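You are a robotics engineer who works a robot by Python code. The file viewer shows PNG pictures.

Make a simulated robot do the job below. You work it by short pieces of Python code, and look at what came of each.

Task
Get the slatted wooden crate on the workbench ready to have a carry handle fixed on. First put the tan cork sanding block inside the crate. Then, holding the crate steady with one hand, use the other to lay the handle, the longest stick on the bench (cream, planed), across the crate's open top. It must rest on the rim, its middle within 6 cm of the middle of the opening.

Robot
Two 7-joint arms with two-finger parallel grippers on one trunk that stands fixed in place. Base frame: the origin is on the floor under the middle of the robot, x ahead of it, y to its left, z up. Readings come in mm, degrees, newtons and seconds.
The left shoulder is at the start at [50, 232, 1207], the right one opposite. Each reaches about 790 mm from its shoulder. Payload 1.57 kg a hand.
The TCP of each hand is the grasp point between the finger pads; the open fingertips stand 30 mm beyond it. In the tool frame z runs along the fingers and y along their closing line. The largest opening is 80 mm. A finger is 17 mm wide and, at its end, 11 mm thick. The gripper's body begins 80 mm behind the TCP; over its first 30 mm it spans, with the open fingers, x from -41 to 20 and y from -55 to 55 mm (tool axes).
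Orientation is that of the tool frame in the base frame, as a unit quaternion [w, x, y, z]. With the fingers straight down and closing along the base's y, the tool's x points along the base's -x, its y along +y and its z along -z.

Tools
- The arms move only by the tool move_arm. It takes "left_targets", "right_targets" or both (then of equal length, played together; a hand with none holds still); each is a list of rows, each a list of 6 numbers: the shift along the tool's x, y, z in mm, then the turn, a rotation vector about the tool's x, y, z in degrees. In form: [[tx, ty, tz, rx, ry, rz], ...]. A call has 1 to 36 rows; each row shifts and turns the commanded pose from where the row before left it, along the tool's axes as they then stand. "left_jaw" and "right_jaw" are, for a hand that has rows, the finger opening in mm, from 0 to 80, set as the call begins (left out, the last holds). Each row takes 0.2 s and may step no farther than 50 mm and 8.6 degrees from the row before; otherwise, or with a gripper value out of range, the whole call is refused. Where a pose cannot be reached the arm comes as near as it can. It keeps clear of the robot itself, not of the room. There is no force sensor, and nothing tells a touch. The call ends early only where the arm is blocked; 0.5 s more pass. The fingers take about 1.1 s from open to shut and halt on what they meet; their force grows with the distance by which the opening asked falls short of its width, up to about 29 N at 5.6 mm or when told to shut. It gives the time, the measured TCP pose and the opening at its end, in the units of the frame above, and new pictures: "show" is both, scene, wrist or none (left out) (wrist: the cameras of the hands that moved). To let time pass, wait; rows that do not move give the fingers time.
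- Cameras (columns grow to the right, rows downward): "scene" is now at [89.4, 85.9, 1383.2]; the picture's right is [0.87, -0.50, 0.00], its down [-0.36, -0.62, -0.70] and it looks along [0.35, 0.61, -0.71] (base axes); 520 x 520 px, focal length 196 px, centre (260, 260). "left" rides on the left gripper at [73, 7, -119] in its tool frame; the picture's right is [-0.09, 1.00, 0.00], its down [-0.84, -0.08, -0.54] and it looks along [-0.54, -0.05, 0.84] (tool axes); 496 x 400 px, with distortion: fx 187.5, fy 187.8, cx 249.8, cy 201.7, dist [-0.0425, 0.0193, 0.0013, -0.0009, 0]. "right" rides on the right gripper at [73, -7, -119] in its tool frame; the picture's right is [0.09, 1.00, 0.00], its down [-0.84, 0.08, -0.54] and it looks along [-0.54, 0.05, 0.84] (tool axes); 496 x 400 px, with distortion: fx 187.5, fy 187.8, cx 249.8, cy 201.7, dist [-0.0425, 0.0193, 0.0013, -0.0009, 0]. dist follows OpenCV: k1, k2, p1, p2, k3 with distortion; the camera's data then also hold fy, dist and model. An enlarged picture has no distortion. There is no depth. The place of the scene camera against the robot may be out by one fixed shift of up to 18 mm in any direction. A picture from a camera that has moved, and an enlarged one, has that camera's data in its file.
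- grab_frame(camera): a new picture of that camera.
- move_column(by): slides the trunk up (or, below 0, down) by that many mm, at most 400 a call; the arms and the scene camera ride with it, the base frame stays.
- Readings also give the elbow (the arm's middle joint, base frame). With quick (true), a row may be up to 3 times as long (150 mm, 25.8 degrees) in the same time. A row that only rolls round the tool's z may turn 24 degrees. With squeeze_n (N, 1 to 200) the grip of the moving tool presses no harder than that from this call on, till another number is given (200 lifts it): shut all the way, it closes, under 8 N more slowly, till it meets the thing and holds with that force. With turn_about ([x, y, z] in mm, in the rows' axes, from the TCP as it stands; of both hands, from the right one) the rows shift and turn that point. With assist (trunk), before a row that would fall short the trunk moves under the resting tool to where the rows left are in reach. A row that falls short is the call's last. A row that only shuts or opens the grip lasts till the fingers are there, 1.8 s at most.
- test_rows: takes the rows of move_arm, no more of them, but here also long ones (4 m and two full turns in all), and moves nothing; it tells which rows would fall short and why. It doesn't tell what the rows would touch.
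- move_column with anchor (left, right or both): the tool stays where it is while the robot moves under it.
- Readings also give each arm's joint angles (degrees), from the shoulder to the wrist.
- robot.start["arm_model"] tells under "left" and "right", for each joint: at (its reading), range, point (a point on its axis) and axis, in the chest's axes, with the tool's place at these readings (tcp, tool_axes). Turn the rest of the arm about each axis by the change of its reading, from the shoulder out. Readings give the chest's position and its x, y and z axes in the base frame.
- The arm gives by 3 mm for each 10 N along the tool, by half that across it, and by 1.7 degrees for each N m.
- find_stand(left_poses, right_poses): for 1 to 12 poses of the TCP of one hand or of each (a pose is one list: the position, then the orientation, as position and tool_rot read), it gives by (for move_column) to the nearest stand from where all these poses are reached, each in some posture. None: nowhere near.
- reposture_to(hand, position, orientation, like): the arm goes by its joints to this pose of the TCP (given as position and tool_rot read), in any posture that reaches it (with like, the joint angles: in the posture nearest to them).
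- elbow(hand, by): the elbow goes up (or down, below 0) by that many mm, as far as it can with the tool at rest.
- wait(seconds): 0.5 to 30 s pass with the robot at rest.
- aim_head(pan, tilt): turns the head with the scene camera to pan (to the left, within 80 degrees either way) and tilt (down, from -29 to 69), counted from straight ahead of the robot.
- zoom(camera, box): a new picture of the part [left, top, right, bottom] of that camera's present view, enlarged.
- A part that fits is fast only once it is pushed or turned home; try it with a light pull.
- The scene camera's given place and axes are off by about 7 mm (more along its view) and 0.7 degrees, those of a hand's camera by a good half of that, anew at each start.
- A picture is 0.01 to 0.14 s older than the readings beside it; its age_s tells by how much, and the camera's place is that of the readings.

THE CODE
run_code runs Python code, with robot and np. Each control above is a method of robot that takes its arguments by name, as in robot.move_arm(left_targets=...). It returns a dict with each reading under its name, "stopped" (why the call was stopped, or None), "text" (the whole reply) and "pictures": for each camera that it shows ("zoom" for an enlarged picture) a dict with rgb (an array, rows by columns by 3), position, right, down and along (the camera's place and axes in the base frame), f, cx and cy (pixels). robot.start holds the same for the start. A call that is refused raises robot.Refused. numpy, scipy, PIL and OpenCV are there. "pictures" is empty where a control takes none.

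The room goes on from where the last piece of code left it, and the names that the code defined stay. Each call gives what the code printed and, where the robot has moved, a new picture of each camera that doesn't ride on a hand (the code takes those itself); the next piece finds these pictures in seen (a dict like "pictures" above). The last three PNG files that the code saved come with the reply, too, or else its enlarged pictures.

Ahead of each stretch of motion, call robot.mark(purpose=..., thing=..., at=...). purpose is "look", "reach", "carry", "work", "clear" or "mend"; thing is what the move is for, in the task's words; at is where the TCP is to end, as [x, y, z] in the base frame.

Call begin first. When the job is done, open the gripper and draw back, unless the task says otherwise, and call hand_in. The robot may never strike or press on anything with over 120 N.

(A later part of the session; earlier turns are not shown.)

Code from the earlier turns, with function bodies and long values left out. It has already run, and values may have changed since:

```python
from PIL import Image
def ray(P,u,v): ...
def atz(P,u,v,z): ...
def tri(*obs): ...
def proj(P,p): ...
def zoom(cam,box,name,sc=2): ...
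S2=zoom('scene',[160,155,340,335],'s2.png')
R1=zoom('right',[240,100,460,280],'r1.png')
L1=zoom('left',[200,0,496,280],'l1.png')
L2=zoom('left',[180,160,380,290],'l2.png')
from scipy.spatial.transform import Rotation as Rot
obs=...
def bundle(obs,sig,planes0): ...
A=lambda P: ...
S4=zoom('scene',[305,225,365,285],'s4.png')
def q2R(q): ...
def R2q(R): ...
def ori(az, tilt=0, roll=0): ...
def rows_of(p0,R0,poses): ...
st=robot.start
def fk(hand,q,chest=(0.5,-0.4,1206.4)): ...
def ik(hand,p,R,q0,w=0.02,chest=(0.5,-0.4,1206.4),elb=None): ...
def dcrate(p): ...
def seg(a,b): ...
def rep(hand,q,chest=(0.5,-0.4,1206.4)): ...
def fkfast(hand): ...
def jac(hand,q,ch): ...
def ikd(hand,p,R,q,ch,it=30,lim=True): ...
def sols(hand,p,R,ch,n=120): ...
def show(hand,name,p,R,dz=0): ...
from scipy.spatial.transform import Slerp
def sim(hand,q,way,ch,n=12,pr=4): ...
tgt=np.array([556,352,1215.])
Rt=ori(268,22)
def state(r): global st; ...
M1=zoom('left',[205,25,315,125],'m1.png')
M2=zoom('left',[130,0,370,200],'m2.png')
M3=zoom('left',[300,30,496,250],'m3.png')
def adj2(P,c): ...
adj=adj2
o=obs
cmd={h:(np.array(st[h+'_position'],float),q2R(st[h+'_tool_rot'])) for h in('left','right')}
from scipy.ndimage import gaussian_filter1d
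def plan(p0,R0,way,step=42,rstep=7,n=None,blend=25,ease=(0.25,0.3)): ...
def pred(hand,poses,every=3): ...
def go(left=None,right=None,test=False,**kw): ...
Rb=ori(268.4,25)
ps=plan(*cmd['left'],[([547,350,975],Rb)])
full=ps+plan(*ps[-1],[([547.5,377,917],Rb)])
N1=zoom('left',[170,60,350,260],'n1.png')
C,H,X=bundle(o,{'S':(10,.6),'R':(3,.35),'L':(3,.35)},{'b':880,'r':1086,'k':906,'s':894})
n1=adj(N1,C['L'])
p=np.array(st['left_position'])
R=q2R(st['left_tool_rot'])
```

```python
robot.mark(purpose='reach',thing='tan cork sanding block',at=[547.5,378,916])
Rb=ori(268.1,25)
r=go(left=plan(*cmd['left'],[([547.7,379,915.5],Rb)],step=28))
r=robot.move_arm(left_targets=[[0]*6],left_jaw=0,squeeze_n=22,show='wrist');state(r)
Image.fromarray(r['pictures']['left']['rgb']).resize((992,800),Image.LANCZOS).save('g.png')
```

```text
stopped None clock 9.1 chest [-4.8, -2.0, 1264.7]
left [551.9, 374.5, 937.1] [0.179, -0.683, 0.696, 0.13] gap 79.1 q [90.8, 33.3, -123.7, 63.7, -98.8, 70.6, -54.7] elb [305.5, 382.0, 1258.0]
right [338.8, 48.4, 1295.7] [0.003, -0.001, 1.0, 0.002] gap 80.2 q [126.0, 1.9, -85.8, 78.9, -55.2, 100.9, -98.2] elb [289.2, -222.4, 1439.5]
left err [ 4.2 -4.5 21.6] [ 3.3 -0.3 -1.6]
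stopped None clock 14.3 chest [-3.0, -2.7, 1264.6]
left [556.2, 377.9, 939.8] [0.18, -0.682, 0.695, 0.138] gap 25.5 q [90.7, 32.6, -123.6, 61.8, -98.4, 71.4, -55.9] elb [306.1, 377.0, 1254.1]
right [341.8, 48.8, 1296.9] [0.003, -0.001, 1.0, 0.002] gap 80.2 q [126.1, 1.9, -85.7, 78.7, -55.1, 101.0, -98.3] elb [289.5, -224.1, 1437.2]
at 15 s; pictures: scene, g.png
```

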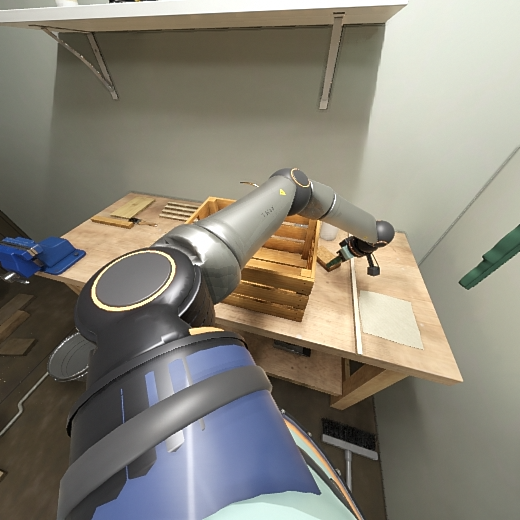

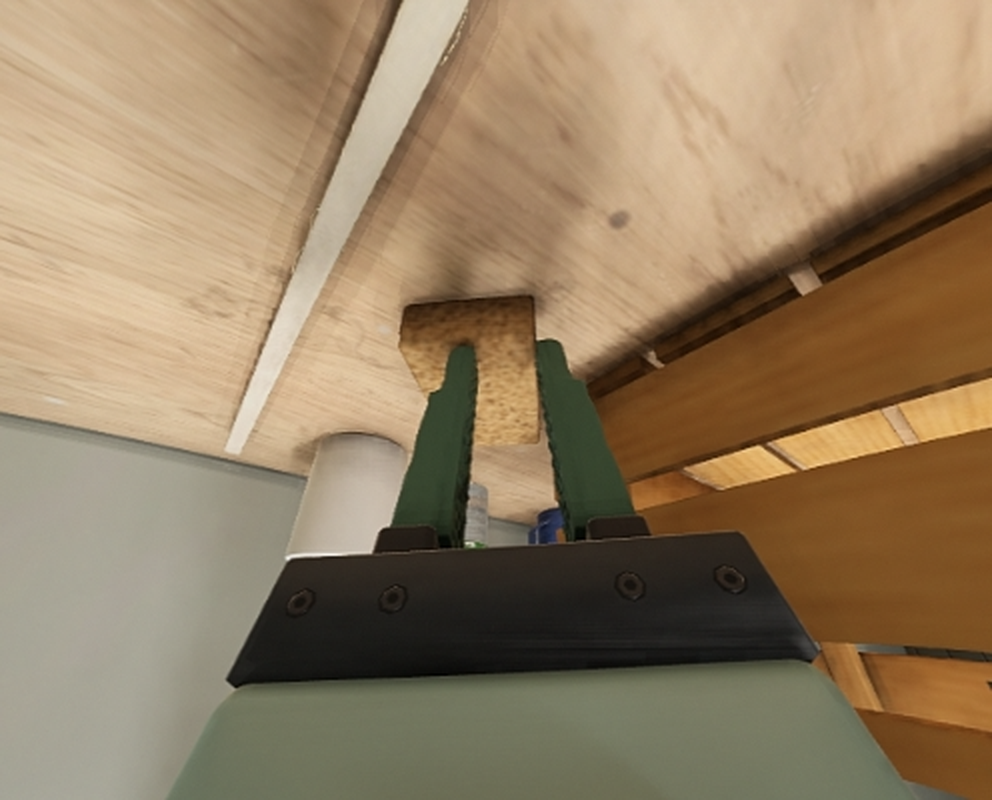

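```python
print(r['text'])
G1=zoom('left',[170,100,330,260],'g1.png');G1['id']='L'
G2=zoom('scene',[280,180,410,310],'g2.png');G2['id']='S'
G3=zoom('right',[280,140,460,290],'g3.png');G3['id']='R'
for n in X:
    if n.startswith('blk') or n.startswith('crate') or n in('knot','spot4'):print(n,[proj(adj(G,C[G['id']]),X[n]).round() for G in(G1,G2,G3)])
```

```text
clock: 14.3
left_position: [556.2, 377.9, 939.8]
left_tool_rot: [0.18, -0.682, 0.695, 0.138]
left_finger_gap: 25.5
left_joint angles: [90.7, 32.6, -123.6, 61.8, -98.4, 71.4, -55.9]
left_elbow: [306.1, 377.0, 1254.1]
right_position: [341.8, 48.8, 1296.9]
right_tool_rot: [0.003, -0.001, 1.0, 0.002]
right_finger_gap: 80.2
right_joint angles: [126.1, 1.9, -85.7, 78.7, -55.1, 101.0, -98.3]
right_elbow: [289.5, -224.1, 1437.2]
left joints allow a turn about the tool's z of: [110.0, -230.0]
trunk travel left (down, up): [-435.0, 8.0]
chest position: [-3.0, -2.7, 1264.6]
chest axes: [[1.0, 0.0, 0.0032], [0.0, 1.0, 0.0024], [-0.0032, -0.0024, 1.0]]
head pan, tilt: [60.1, 45.6]
knot [array([785.,  59.]), array([380., 821.]), array([317., 226.])]
crate_bot_near_right [array([ 4412., -1403.]), array([ 168., 1137.]), array([306., -99.])]
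crate_top_near_right [array([-3531.,  -587.]), array([272., 813.]), array([530.,  -1.])]
crate_top_far_right [array([ 688., 1579.]), array([330., 261.]), array([748., 505.])]
crate_top_far_left [array([1358., 1276.]), array([-564.,  134.]), array([2093.,  -81.])]
blk_top_near [array([773., 118.]), array([425., 791.]), array([315., 256.])]
blk_top_right [array([327., 148.]), array([528., 742.]), array([279., 338.])]
blk_top_far [array([431., 530.]), array([366., 593.]), array([439., 357.])]
blk_top_left [array([690., 521.]), array([267., 635.]), array([483., 275.])]
blk_bot_near [array([738.,   2.]), array([410., 829.]), array([297., 236.])]
spot4 [array([210., 330.]), array([480., 658.]), array([331., 379.])]
at 19 s; pictures: g1.png, g2.png, g3.png
```

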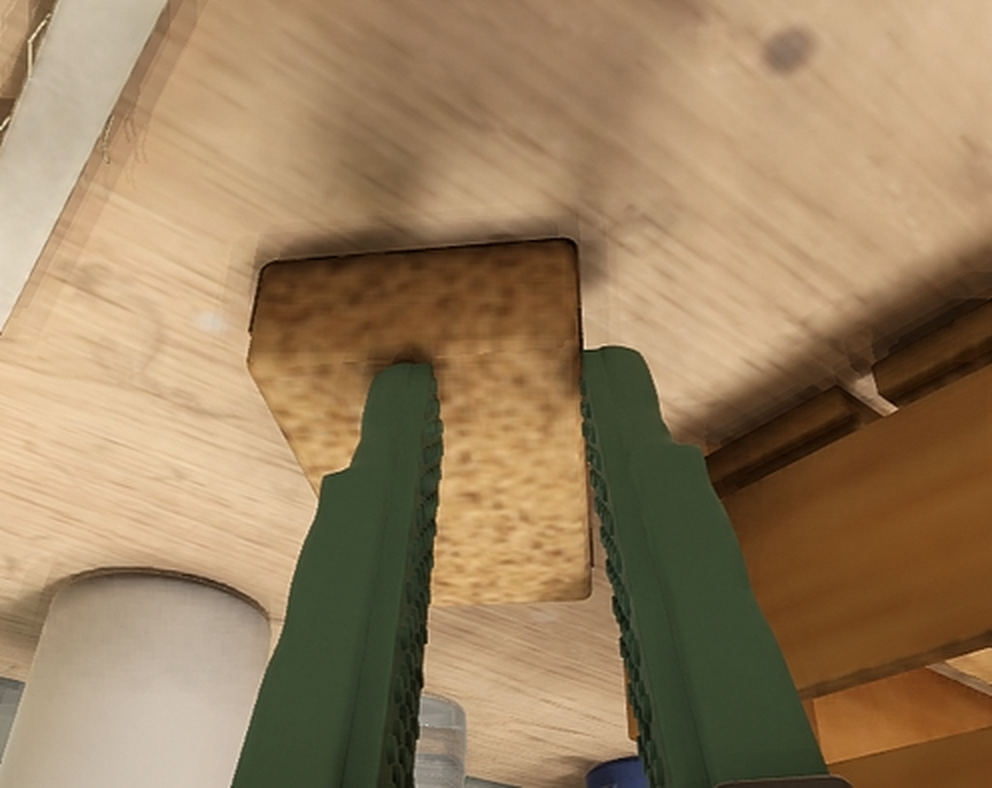

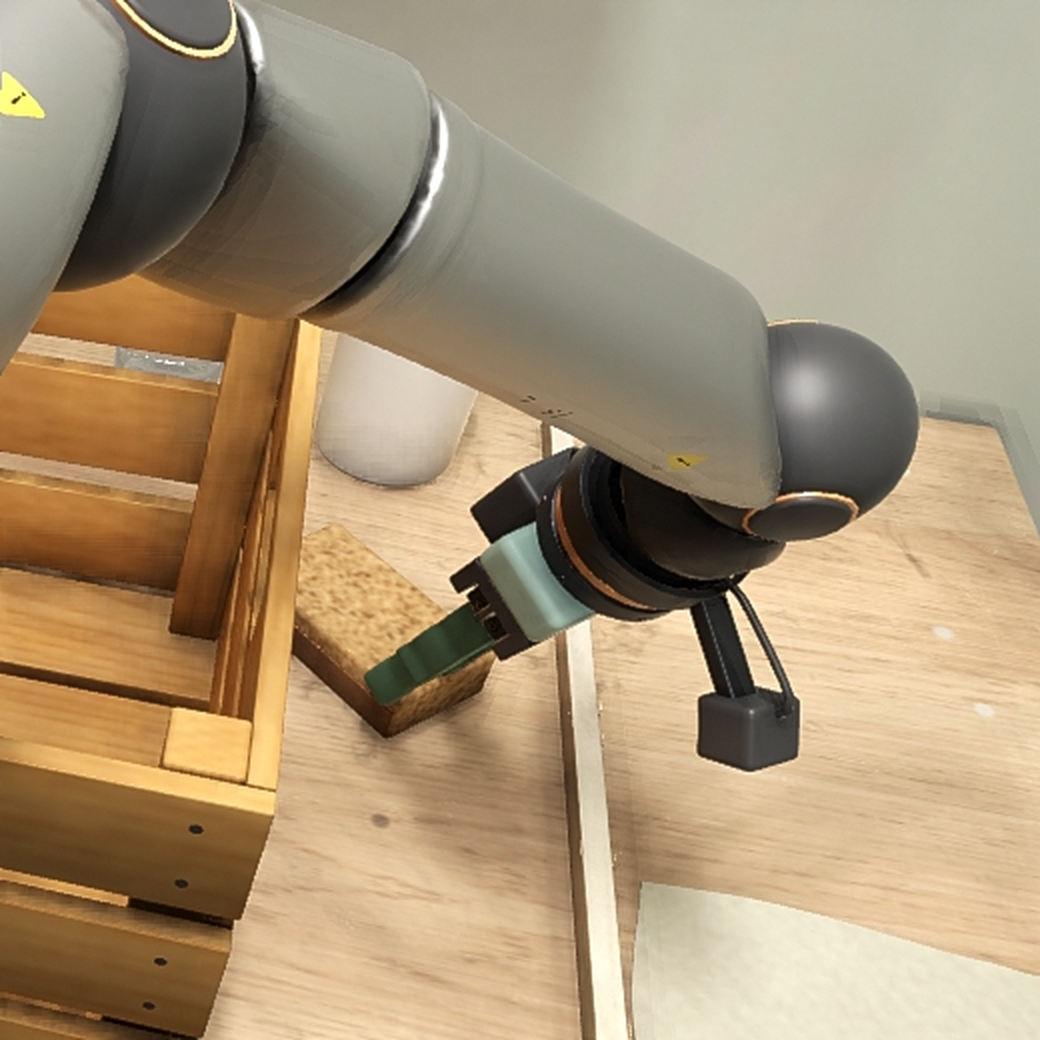

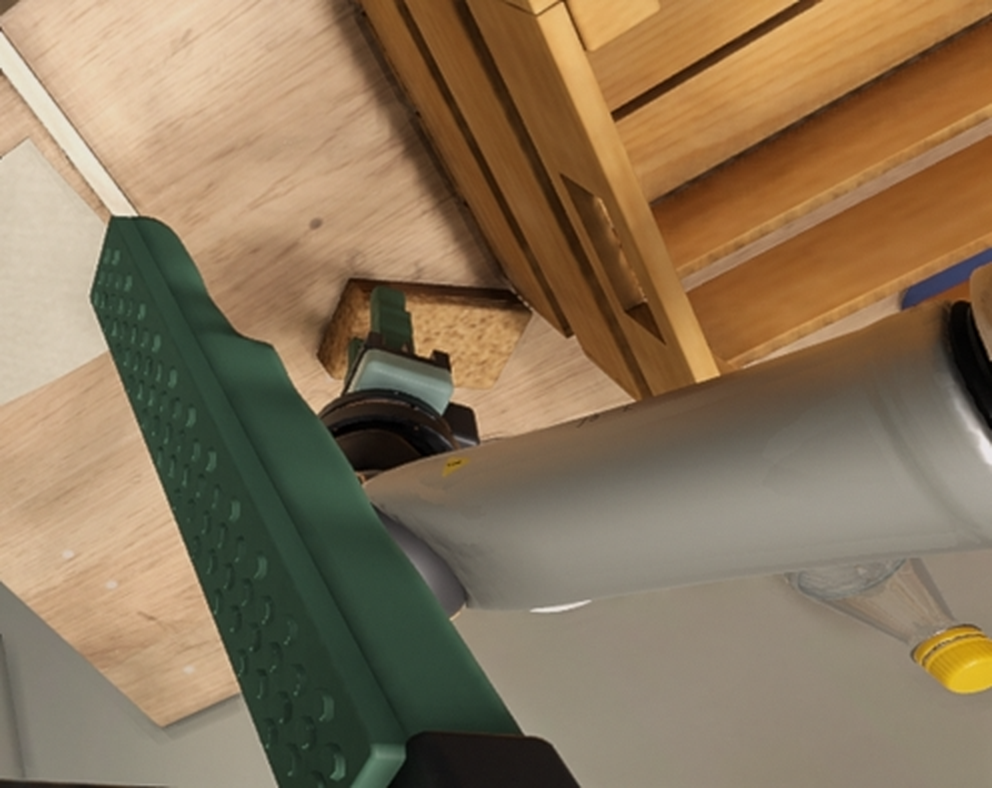

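```python
g1,g2,g3=[adj(G,C[G['id']]) for G in(G1,G2,G3)]
print([atz(g1,*uv,906.7).round(1) for uv in[(581,350),(247,363),(590,598)]],[atz(g1,*uv,879.4).round(1) for uv in[(574,238),(262,264)]])
print([atz(g2,*uv,906.7).round(1) for uv in[(333,523),(497,650)]],atz(g2,387,738,879.4).round(1))
print([atz(g3,*uv,906.7).round(1) for uv in[(533,311),(491,387)]])
robot.mark(purpose='mend',thing='tan cork sanding block',at=[556,378,962])
r=go(left=plan(*cmd['left'],[([556,378,962],Rb)],step=30,ease=(0.05,0.3)),show='wrist')
G4=zoom('left',[170,80,330,260],'g4.png');G4['id']='L'
```

```text
[array([542.2, 382.9, 906.7]), array([602.2, 380.2, 906.7]), array([543. , 485.8, 906.7])] [array([542.4, 382.3, 879.4]), array([604.1, 382.5, 879.4])]
[array([601.4, 491.4, 906.7]), array([606.2, 384.9, 906.7])] [545.5 384.1 879.4]
[array([541.2, 488.5, 906.7]), array([600.1, 488.6, 906.7])]
stopped None clock 20.8 chest [0.6, 0.5, 1263.5]
left [555.0, 377.3, 964.7] [0.157, -0.679, 0.701, 0.151] gap 0.0 q [93.6, 32.9, -122.5, 62.0, -95.6, 76.3, -59.5] elb [306.3, 378.9, 1270.7]
right [343.4, 50.6, 1296.2] [0.001, -0.001, 1.0, 0.0] gap 80.2 q [126.2, 1.9, -85.7, 78.6, -55.1, 101.1, -98.3] elb [289.5, -224.1, 1437.2]
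left err [-1.  -0.7  2.7] [ 0.1 -0.2 -0.1]
at 21 s; pictures: scene, g4.png
```

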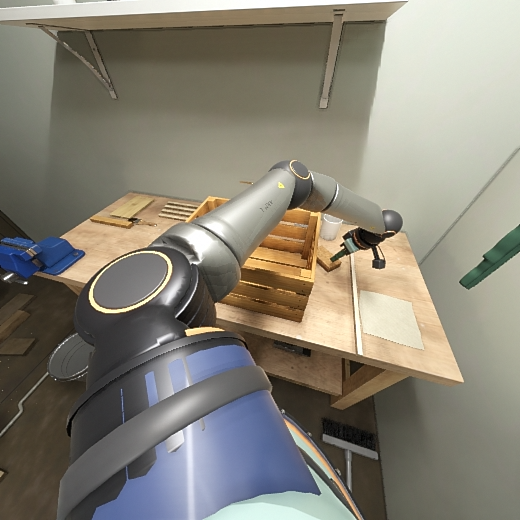

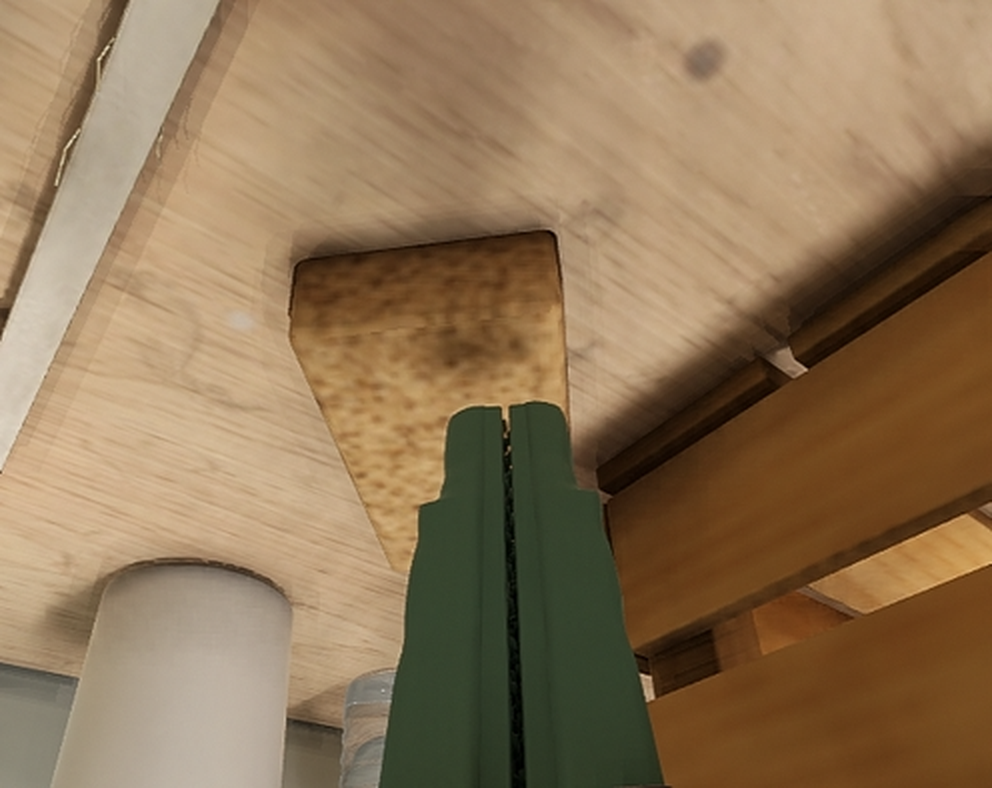

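```python
g4=adj(G4,C['L'])
print([atz(g4,*uv,906.7).round(1) for uv in[(563,308),(290,338),(394,572)]],[atz(g4,*uv,879.4).round(1) for uv in[(553,230),(296,262)]],atz(g4,704,60,879.4).round(1))
Rb=ori(269.5,25)
r=go(left=plan(*cmd['left'],[([572,394,956],Rb)],n=4),left_jaw=80,show='wrist')
G5=zoom('left',[170,80,330,260],'g5.png');G5['id']='L'
```

```text
[array([539.7, 381.7, 906.7]), array([600. , 381.1, 906.7]), array([600.3, 487.8, 906.7])] [array([539.6, 382.7, 879.4]), array([601.5, 382.7, 879.4])] [508.2 347.9 879.4]
stopped None clock 22.1 chest [0.5, 0.4, 1263.5]
left [572.6, 393.8, 956.8] [0.153, -0.689, 0.691, 0.154] gap 79.6 q [90.2, 29.6, -121.3, 50.9, -93.8, 75.6, -65.3] elb [314.1, 362.9, 1252.7]
right [343.3, 50.5, 1295.9] [0.001, -0.001, 1.0, 0.0] gap 80.2 q [126.1, 1.9, -85.7, 78.6, -55.1, 101.1, -98.3] elb [289.5, -224.1, 1437.2]
left err [ 0.6 -0.2  0.8] [-0.3 -0.1 -0.3]
at 22 s; pictures: scene, g5.png
```

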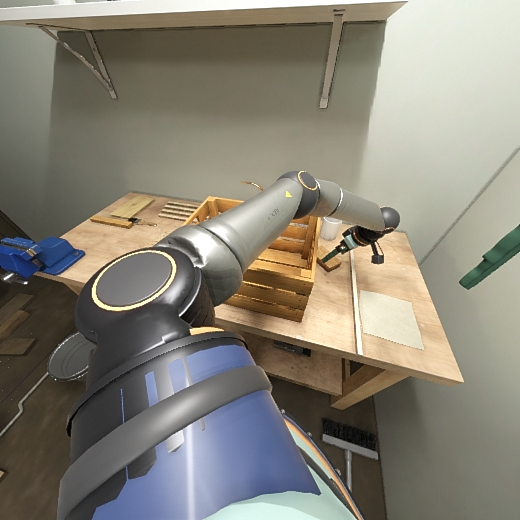

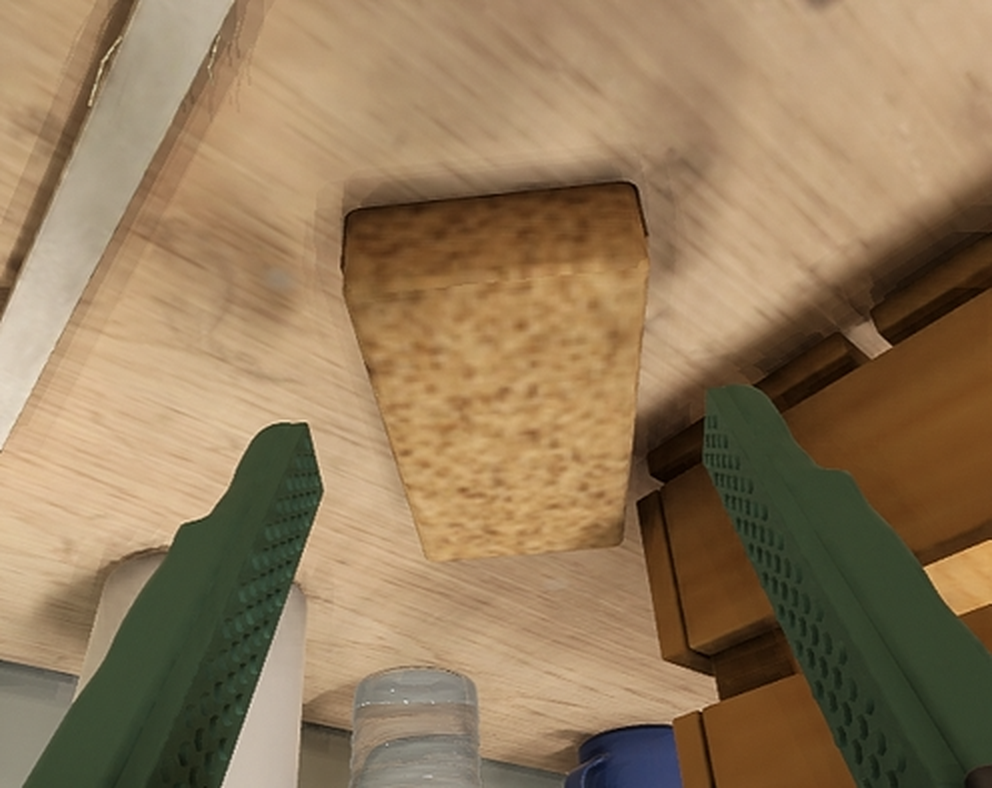

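```python
g5=adj(G5,C['L'])
cs=np.array([atz(g5,*uv,906.7).round(1) for uv in[(650,266),(345,294),(427,562),(622,545)]]);print(cs,cs.mean(0))
robot.mark(purpose='mend',thing='tan cork sanding block',at=[571,409,916])
r=go(left=plan(*cmd['left'],[([571,409,916],Rb)],n=4),show='wrist')
err=np.linalg.norm(np.array(r['left_position'])-cmd['left'][0])
G6=zoom('left',[170,80,330,260],'g6.png');G6['id']='L'
if err<4:
    r=robot.move_arm(left_targets=[[0]*6],left_jaw=0,squeeze_n=22);state(r)
    G7=zoom('left',[170,80,330,260],'g7.png');G7['id']='L'
```

```text
[[539.1 383.4 906.7]
 [599.3 382.6 906.7]
 [600.  489.2 906.7]
 [539.7 488.9 906.7]] [569.525 436.025 906.7  ]
stopped None clock 23.2 chest [0.5, 0.4, 1263.5]
left [570.9, 409.1, 917.4] [0.153, -0.689, 0.691, 0.155] gap 79.6 q [84.7, 28.5, -121.2, 45.1, -94.1, 71.2, -67.5] elb [314.2, 356.0, 1228.1]
right [343.3, 50.5, 1295.7] [0.001, -0.001, 1.0, 0.0] gap 80.2 q [126.1, 1.9, -85.7, 78.6, -55.1, 101.1, -98.3] elb [289.5, -224.1, 1437.2]
left err [-0.1  0.1  1.4] [-0.3 -0.2 -0.3]
stopped None clock 24.4 chest [0.5, 0.4, 1263.5]
left [571.4, 409.6, 917.2] [0.154, -0.688, 0.692, 0.155] gap 61.1 q [84.6, 28.4, -121.2, 44.7, -94.0, 71.2, -67.7] elb [317.0, 359.9, 1228.0]
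right [342.2, 51.6, 1295.8] [0.001, -0.001, 1.0, 0.0] gap 80.2 q [126.1, 1.9, -85.7, 78.7, -55.1, 101.0, -98.3] elb [289.5, -224.1, 1437.2]
at 24 s; pictures: scene, g6.png, g7.png
```

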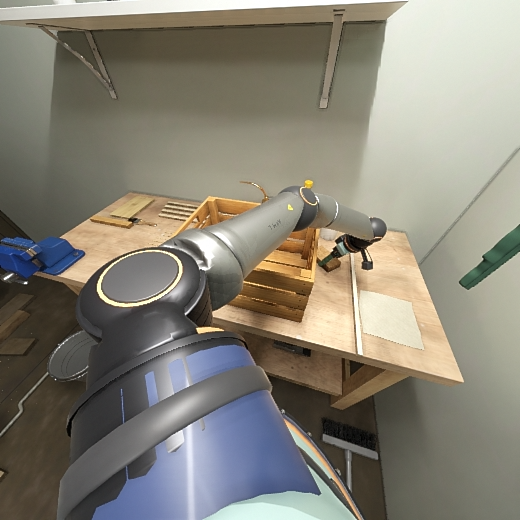

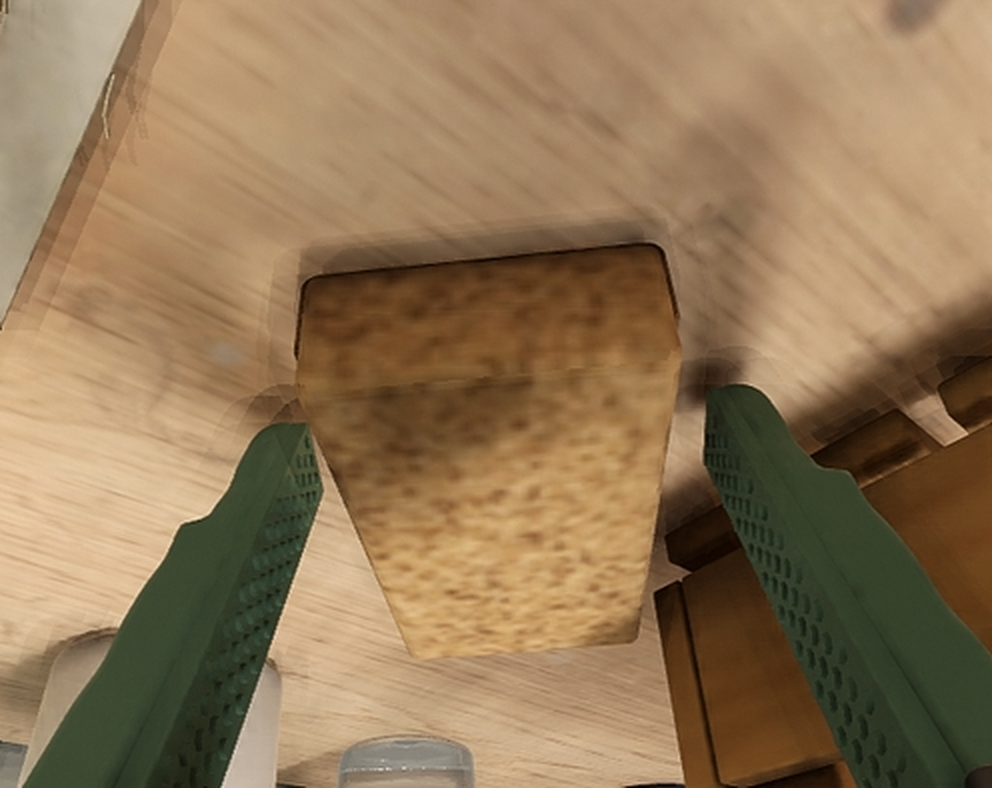

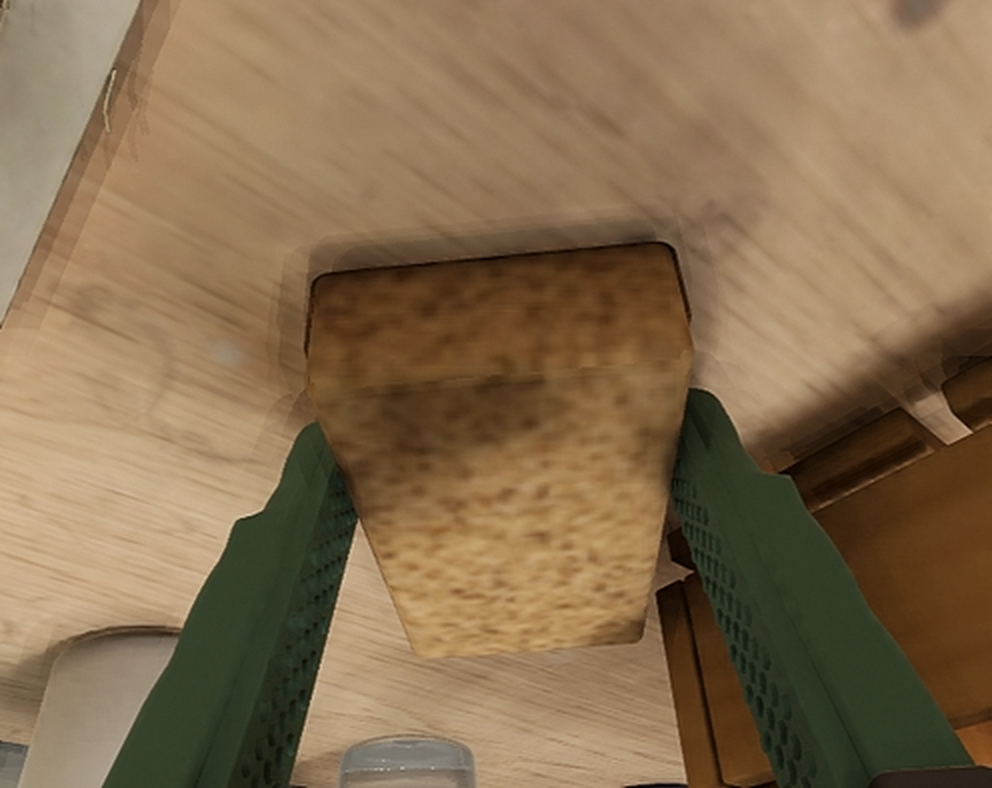

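```python
cC=np.array([290,516,0]);eU=np.array([0.7105,0.7037,0]);eV=np.array([-0.7037,0.7105,0])
robot.mark(purpose='carry',thing='tan cork sanding block',at=[345,510,930])
ps=plan(*cmd['left'],[([578,385,990],Rb),([570,385,1150],Rb),([470,440,1178],Rb),([347,509,1160],Rb),([345,510,1010],Rb)],step=44,blend=22,ease=(0.15,0.15))
print(len(ps))
blk=[Rb.inv().apply(np.array([x,y,879.4])-[571,409,917]) for x in(540,602) for y in(382,490)]
def dwall(p):
    d=np.array(p)-cC;du,dv=abs(d@eU)-148,abs(d@eV)-200
    h=np.hypot(max(du,0),max(dv,0)) if max(du,dv)>0 else max(0,-max(du,dv)-10)
    return np.hypot(h,max(0,p[2]-1087))
print([round(min(dwall(p+R.apply(a*(1-s)+b*s)) for a in blk for b in blk for s in(0,.25,.5))) for p,R in ps])
pred('left',ps+plan(*ps[-1],[([345,510,930],Rb)]),2)
go(left=ps,test=True)
```

```text
17
[9, 9, 15, 14, 13, 10, 30, 41, 50, 49, 44, 40, 25, 24, 24, 24, 24]
1 0.0 q[  90   30 -121   51  -94   76  -66] tcp[575. 395. 961.] elb[ 315.  364. 1256.] wr[ 574.  306. 1151.] up172 fore124 hand111 cam164
3 0.0 q[ 100   32 -120   57  -92   84  -66] tcp[ 575.  385. 1044.] elb[ 307.  373. 1300.] wr[ 575.  296. 1234.] up206 fore185 hand122 cam175
5 0.0 q[ 109   33 -118   59  -90   93  -70] tcp[ 569.  386. 1129.] elb[ 295.  379. 1340.] wr[ 568.  297. 1319.] up231 fore246 hand162 cam205
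7 0.1 q[ 119   46 -120   76  -92   98  -67] tcp[ 513.  416. 1166.] elb[ 246.  431. 1361.] wr[ 512.  328. 1356.] up242 fore273 hand162 cam190
9 0.0 q[ 128   62 -122   94  -96  103  -66] tcp[ 439.  457. 1173.] elb[ 177.  485. 1350.] wr[ 438.  369. 1364.] up238 fore268 hand162 cam167
11 0.1 q[ 136   80 -124  108 -103  109  -69] tcp[ 366.  498. 1161.] elb[ 106.  520. 1304.] wr[ 365.  410. 1351.] up213 fore220 hand179 cam160
13 0.0 q[ 132   88 -129  114 -110  102  -68] tcp[ 346.  509. 1093.] elb[  80.  526. 1273.] wr[ 345.  421. 1283.] up188 fore188 hand146 cam110
15 0.0 q[ 124   87 -135  113 -115   90  -62] tcp[ 345.  510. 1024.] elb[  84.  526. 1269.] wr[ 344.  421. 1214.] up185 fore155 hand121 cam72
17 0.0 q[ 119   84 -139  111 -117   83  -59] tcp[345. 510. 985.] elb[  96.  524. 1272.] wr[ 344.  421. 1176.] up186 fore124 hand109 cam70
19 0.0 q[ 111   78 -143  107 -119   71  -52] tcp[345. 510. 930.] elb[ 124.  518. 1275.] wr[ 344.  421. 1120.] up189 fore92 hand92 cam70
TEST every row is in reach
at 24 s; pictures: scene
```

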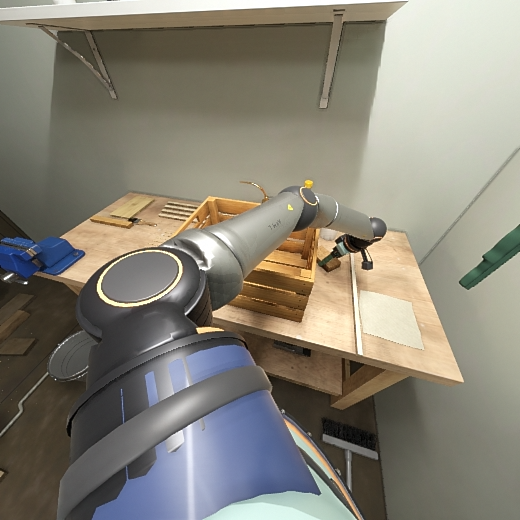

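```python
robot.mark(purpose='carry',thing='tan cork sanding block',at=[340,506,930])
ps=plan(*cmd['left'],[([590,378,1000],Rb),([585,378,1150],Rb),([470,440,1178],Rb),([342,505,1160],Rb),([340,506,1005],Rb)],step=44,blend=22,ease=(0.15,0.15))
print([round(min(dwall(p+R.apply(a*(1-s)+b*s)) for a in blk for b in blk for s in(0,.25,.5))) for p,R in ps])
r=go(left=ps,show='wrist')
K1=zoom('left',[60,0,440,300],'k1.png');K1['id']='L'
K2=zoom('scene',[170,150,350,330],'k2.png');K2['id']='S'
```

```text
[10, 14, 25, 29, 28, 26, 27, 37, 46, 51, 47, 44, 41, 30, 30, 30, 30, 30]
stopped None clock 28.5 chest [1.4, -0.0, 1267.2]
left [340.0, 506.0, 1004.4] [0.154, -0.688, 0.693, 0.154] gap 61.1 q [114.8, 86.5, -130.4, 113.6, -117.3, 87.2, -59.6] elb [84.7, 526.4, 1269.1]
right [342.2, 51.6, 1295.8] [0.001, -0.001, 1.0, 0.0] gap 80.2 q [125.8, 2.0, -85.9, 79.3, -55.3, 100.6, -98.0] elb [286.8, -222.6, 1442.4]
left err [ 0.   0.  -0.6] [-0.1 -0.1 -0.1]
at 28 s; pictures: scene, k1.png, k2.png
```

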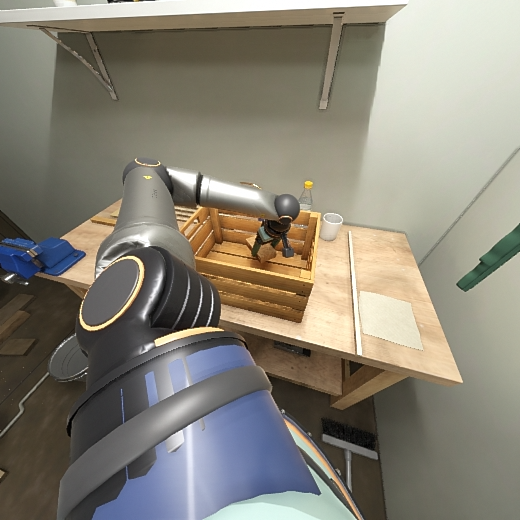

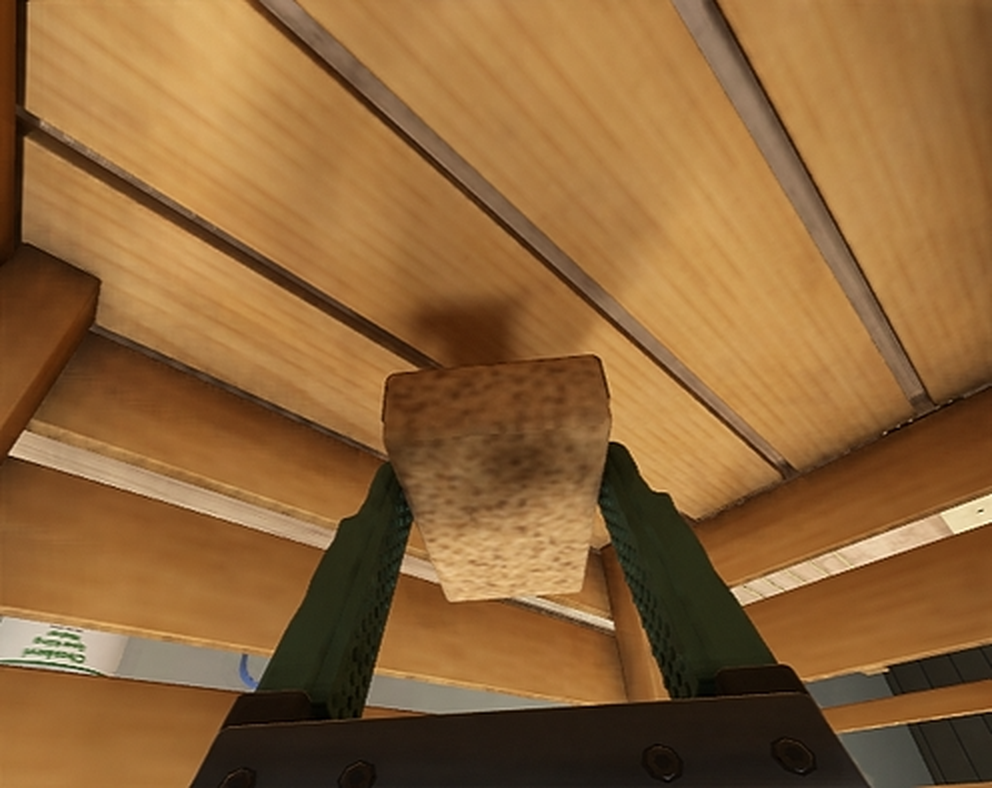

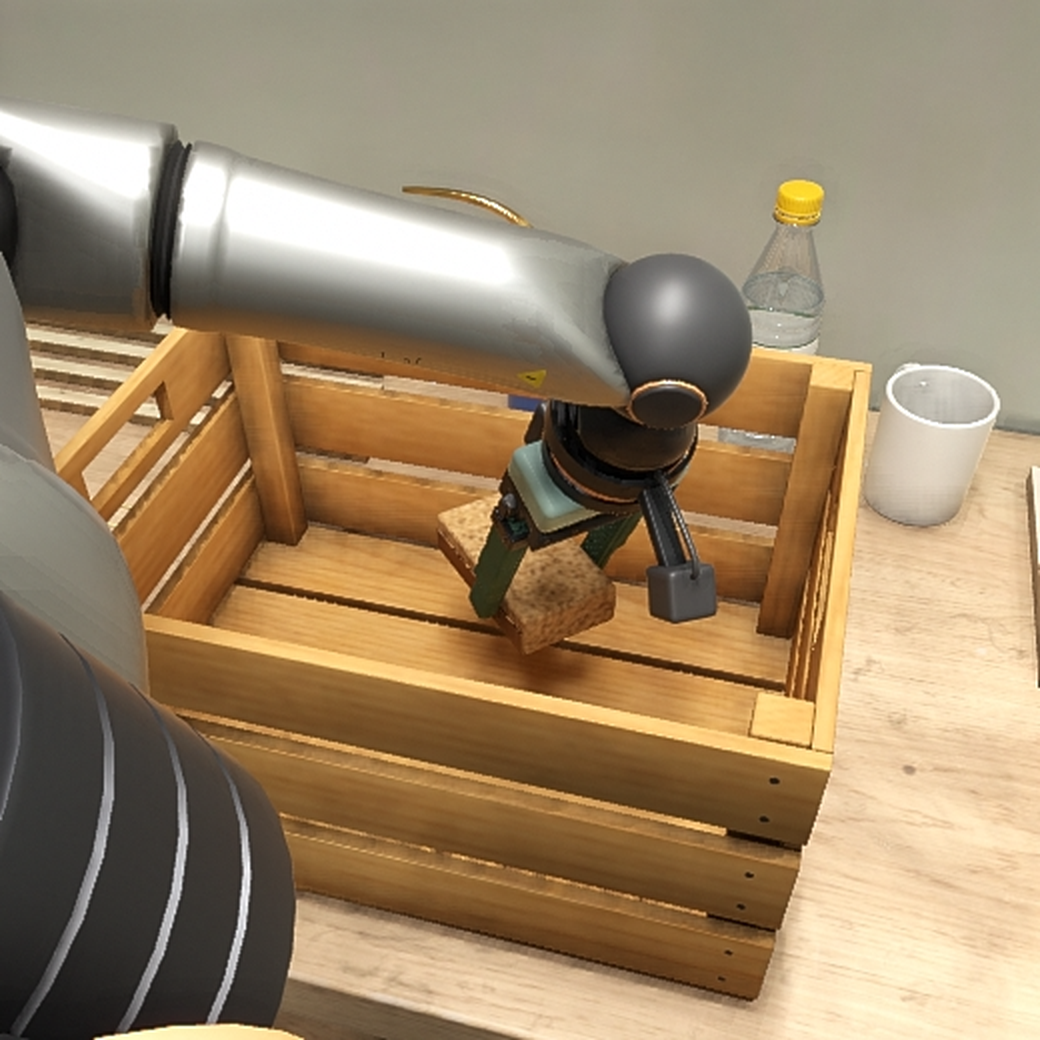

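```python
k1,k2=adj(K1,C['L']),adj(K2,C['S']);s2=adj(S2,C['S']);l1=adj(L1,C['L']);m3=adj(M3,C['L'])
print(tri((k1,101,281),(k2,757,633)),tri((k1,101,281),(s2,829,536)),tri((k1,22,242),(k2,787,637)))
print(tri((k1,782,477),(m3,586,452)),tri((k1,916,411),(m3,688,390)))
print([proj(k2,X[n]).round() for n in('knot','nail','crate_top_far_right')])
```

```text
(array([489.2, 479.6, 893.3]), [0.9, 0.9]) (array([486.4, 477.5, 896.9]), [1.0, 1.0]) (array([494.8, 458.1, 905.5]), [1.1, 1.1])
(array([164.9, 643. , 898.5]), [1.1, 1.1]) (array([131.2, 578.6, 911.4]), [2.1, 2.1])
[array([909., 770.]), array([774., 782.]), array([873., 366.])]
at 28 s; pictures: none, as the robot has not moved
```

```python
r=go(left=plan(*cmd['left'],[([340,506,930.5],Rb)],n=5,ease=(0.15,0.6)),show='wrist')
K3=zoom('left',[170,80,330,260],'k3.png');K3['id']='L'
K4=zoom('scene',[225,200,315,290],'k4.png');K4['id']='S'
```

```text
stopped None clock 31.4 chest [-0.3, -0.5, 1262.7]
left [341.4, 505.8, 929.6] [0.154, -0.688, 0.693, 0.154] gap 61.1 q [100.2, 80.6, -130.2, 108.0, -121.0, 74.7, -52.7] elb [111.0, 517.9, 1263.1]
right [344.4, 50.4, 1293.6] [0.0, 0.0, 1.0, 0.0] gap 80.2 q [126.1, 1.9, -85.7, 78.6, -55.1, 101.1, -98.3] elb [286.8, -222.3, 1437.9]
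left err [ 1.4 -0.2 -0.9] [-0.1 -0.1 -0.1]
at 31 s; pictures: scene, k3.png, k4.png
```

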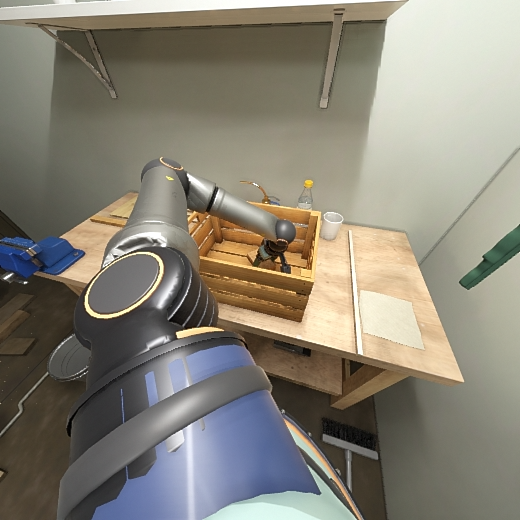

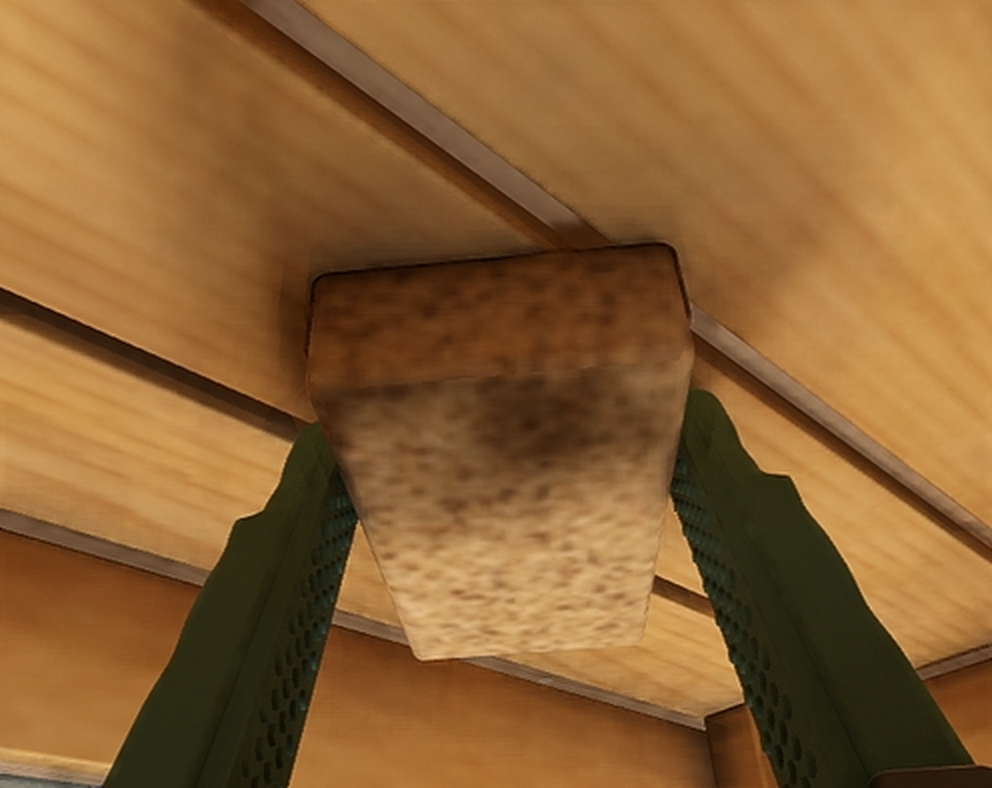

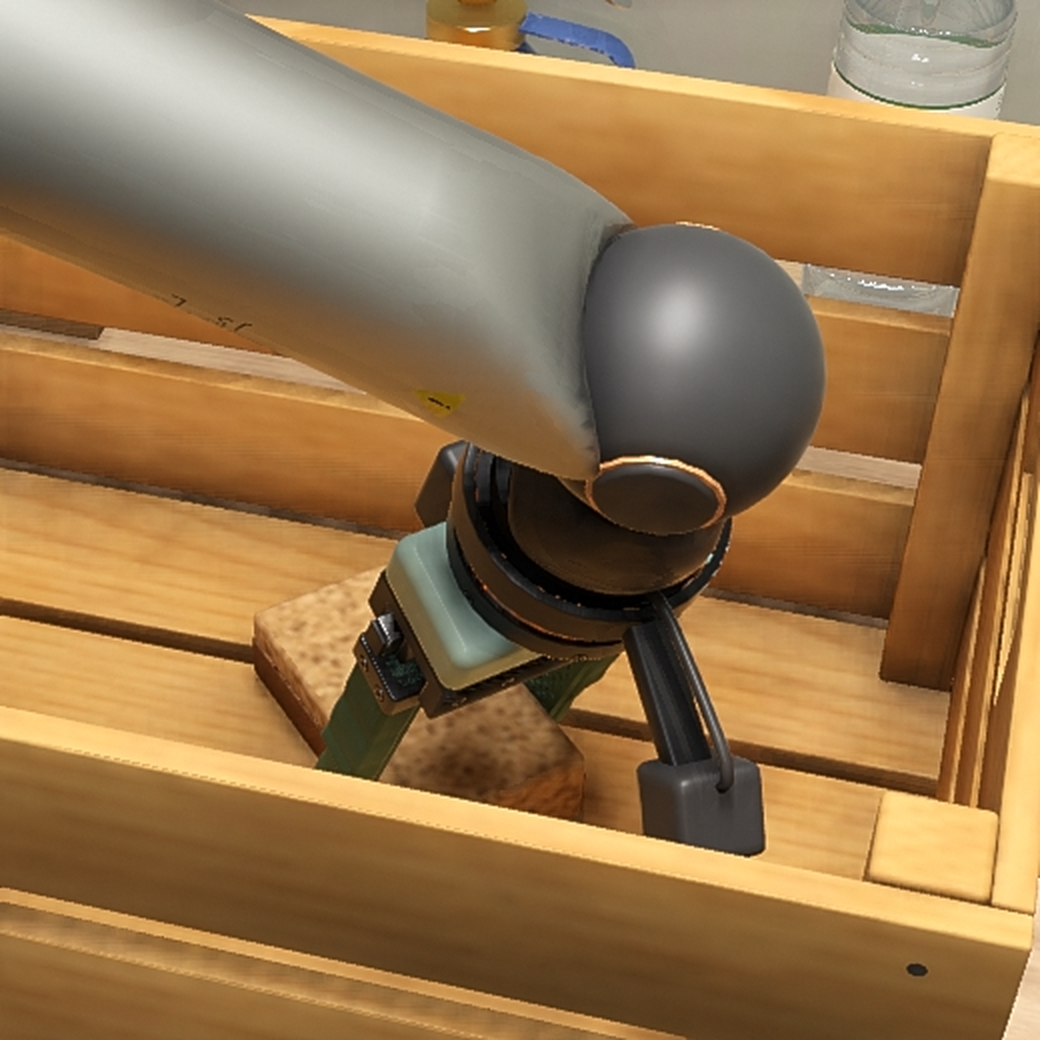

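```python
k3=adj(K3,C['L'])
for z in(882,885,888,891,894,897):
    a=[(atz(k1,*uv,z)-cC)@eU for uv in[(296,0),(797,470)]];b=[(atz(k3,*uv,z)-cC)@eU for uv in[(297,0),(608,243),(992,531)]];
    a2=[(atz(k1,*uv,z)-cC)@eU for uv in[(30,112),(440,365)]];b2=[(atz(k3,*uv,z)-cC)@eU for uv in[(0,288),(305,423),(712,598)]]
    print(z,np.round(a,1),np.round(b,1),'|',np.round(a2,1),np.round(b2,1))
print(tri((k1,101,281),(adj(K4,C['S']),880,678)))
```

```text
882 [-4.  -4.2] [-0.9  0.1 -0.5] | [73.3 73.9] [78.8 79.1 77.6]
885 [-4.9 -5. ] [-2.2 -1.3 -1.9] | [71.2 71.9] [75.5 75.8 74.4]
888 [-5.7 -5.9] [-3.6 -2.7 -3.3] | [69.2 69.9] [72.2 72.5 71.1]
891 [-6.6 -6.7] [-5.  -4.1 -4.7] | [67.2 67.9] [68.9 69.2 67.8]
894 [-7.4 -7.6] [-6.4 -5.5 -6.1] | [65.2 65.8] [65.6 65.9 64.6]
897 [-8.3 -8.4] [-7.7 -6.9 -7.5] | [63.2 63.8] [62.3 62.6 61.3]
(array([489.5, 479.7, 892.7]), [0.8, 0.8])
at 31 s; pictures: none, as the robot has not moved
```

```python
robot.mark(purpose='clear',thing='tan cork sanding block',at=[340,506,1130])
r=robot.move_arm(left_targets=[[0]*6],left_jaw=80,show='wrist');state(r)
K5=zoom('left',[170,80,330,260],'k5.png');K5['id']='L'
for t_ in(12,20):
    Rs_=ori(225,t_)
    a=plan(*cmd['left'],[([340,506,1135],Rb),([440,420,1165],ori(250,20)),([565,300,1120],Rs_),([580,299,965],Rs_)],step=45,blend=25,ease=(0.15,0.2))
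    b=plan(*a[-1],[([593,312,913],Rs_)])
    c=plan(*b[-1],[([593,312,1140],Rs_),([450,415,1165],Rs_),([295,520,1150],Rs_)])
    d=plan(*c[-1],[([295,520,1120],Rs_)])
    print('tilt',t_,len(a),len(b),len(c));pred('left',a+b+c+d,3)
```

```text
stopped None clock 31.9 chest [-0.2, -0.4, 1262.5]
left [341.1, 506.0, 930.0] [0.153, -0.688, 0.693, 0.153] gap 79.7 q [100.3, 80.8, -130.2, 108.1, -121.0, 74.9, -52.9] elb [111.0, 517.9, 1263.1]
right [344.0, 50.8, 1297.1] [0.001, -0.001, 1.0, 0.0] gap 80.2 q [126.2, 1.8, -85.6, 78.4, -55.0, 101.3, -98.4] elb [287.2, -220.4, 1439.4]
tilt 12 18 2 19
2 0.0 q[ 111   88 -123  114 -116   91  -62] tcp[ 340.  506. 1017.] elb[  81.  525. 1263.] wr[ 339.  417. 1208.] up178 fore150 hand119 cam71
5 0.0 q[ 123   85 -112  113 -106  108  -70] tcp[ 353.  495. 1134.] elb[  91.  523. 1280.] wr[ 349.  408. 1326.] up194 fore196 hand163 cam140
8 0.0 q[ 120   65 -110  101  -96   99  -80] tcp[ 446.  414. 1160.] elb[ 175.  491. 1328.] wr[ 421.  348. 1358.] up225 fore246 hand151 cam164
11 0.0 q[ 110   46 -108   81  -89   88  -96] tcp[ 537.  327. 1129.] elb[ 258.  429. 1333.] wr[ 506.  287. 1333.] up226 fore249 hand165 cam182
14 0.0 q[  98   38 -110   71  -91   76 -101] tcp[ 574.  299. 1031.] elb[ 293.  397. 1290.] wr[ 543.  269. 1236.] up198 fore179 hand155 cam154
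17 0.2 q[  91   35 -111   66  -93   69 -101] tcp[580. 299. 965.] elb[ 303.  384. 1258.] wr[ 549.  268. 1170.] up174 fore133 hand158 cam152
20 0.2 q[  85   31 -111   56  -92   64 -107] tcp[593. 312. 926.] elb[ 310.  369. 1233.] wr[ 562.  281. 1132.] up153 fore105 hand158 cam151
23 0.0 q[  94   35 -110   62  -91   73 -106] tcp[ 593.  312. 1004.] elb[ 303.  383. 1273.] wr[ 562.  281. 1209.] up186 fore159 hand158 cam153
26 0.0 q[ 105   35 -107   63  -87   85 -109] tcp[ 590.  314. 1119.] elb[ 293.  387. 1324.] wr[ 559.  283. 1325.] up221 fore240 hand192 cam201
29 0.0 q[ 115   54 -107   85  -88   91 -107] tcp[ 511.  371. 1154.] elb[ 222.  460. 1335.] wr[ 480.  340. 1360.] up227 fore255 hand159 cam179
32 0.0 q[ 123   77 -108  103  -91   98 -111] tcp[ 413.  440. 1161.] elb[ 125.  514. 1303.] wr[ 382.  409. 1367.] up211 fore220 hand163 cam187
35 0.0 q[ 127   96 -105  112  -96  106 -121] tcp[ 332.  495. 1154.] elb[  44.  527. 1252.] wr[ 301.  464. 1359.] up168 fore168 hand201 cam180
38 0.2 q[ 129  104 -102  114  -98  110 -127] tcp[ 295.  520. 1150.] elb[  11.  522. 1226.] wr[ 264.  489. 1355.] up149 fore149 hand193 cam174
40 0.0 q[ 127  106 -106  116 -101  105 -127] tcp[ 295.  520. 1120.] elb[1.000e+00 5.200e+02 1.219e+03] wr[ 264.  489. 1325.] up145 fore145 hand172 cam145
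tilt 20 18 2 19
2 0.0 q[ 111   88 -123  114 -116   91  -62] tcp[ 340.  506. 1017.] elb[  81.  525. 1263.] wr[ 339.  417. 1208.] up178 fore150 hand119 cam71
5 0.0 q[ 123   85 -112  113 -106  108  -70] tcp[ 353.  495. 1134.] elb[  91.  523. 1280.] wr[ 349.  408. 1326.] up194 fore196 hand163 cam140
8 0.0 q[ 120   65 -110  101  -96   99  -79] tcp[ 446.  414. 1160.] elb[ 175.  491. 1328.] wr[ 420.  346. 1357.] up225 fore246 hand150 cam163
11 0.0 q[ 111   46 -109   87  -95   87  -90] tcp[ 537.  327. 1129.] elb[ 255.  431. 1335.] wr[ 492.  271. 1327.] up227 fore246 hand164 cam173
14 0.0 q[  99   38 -112   78 -100   74  -92] tcp[ 574.  299. 1031.] elb[ 290.  400. 1294.] wr[ 523.  249. 1228.] up201 fore176 hand155 cam151
17 0.2 q[  92   35 -114   73 -103   67  -91] tcp[580. 299. 965.] elb[ 301.  387. 1262.] wr[ 529.  248. 1162.] up178 fore130 hand158 cam152
20 0.2 q[  87   33 -114   64 -103   62  -95] tcp[593. 312. 926.] elb[ 307.  375. 1239.] wr[ 542.  261. 1124.] up158 fore102 hand158 cam152
23 0.0 q[  95   36 -112   70 -100   70  -97] tcp[ 593.  312. 1004.] elb[ 299.  389. 1278.] wr[ 542.  261. 1201.] up190 fore156 hand158 cam152
26 0.0 q[ 107   37 -109   72  -94   82 -102] tcp[ 590.  314. 1119.] elb[ 286.  396. 1328.] wr[ 539.  263. 1316.] up223 fore238 hand190 cam192
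29 0.0 q[ 116   56 -109   93  -95   88 -101] tcp[ 511.  371. 1154.] elb[ 214.  465. 1336.] wr[ 460.  320. 1352.] up228 fore256 hand156 cam165
32 0.0 q[ 124   79 -109  111  -99   96 -107] tcp[ 413.  440. 1161.] elb[ 114.  517. 1299.] wr[ 362.  389. 1359.] up208 fore215 hand160 cam173
35 0.0 q[ 129   99 -106  120 -103  104 -119] tcp[ 332.  495. 1154.] elb[  31.  525. 1240.] wr[ 281.  444. 1351.] up158 fore158 hand192 cam162
38 0.2 q[ 130  108 -103  121 -105  107 -126] tcp[ 295.  520. 1150.] elb[  -3.  518. 1212.] wr[ 244.  469. 1347.] up140 fore140 hand183 cam156
40 0.0 q[ 128  111 -107  123 -108  102 -126] tcp[ 295.  520. 1120.] elb[ -15.  514. 1205.] wr[ 244.  469. 1317.] up139 fore139 hand162 cam128
at 32 s; pictures: scene, k5.png
```

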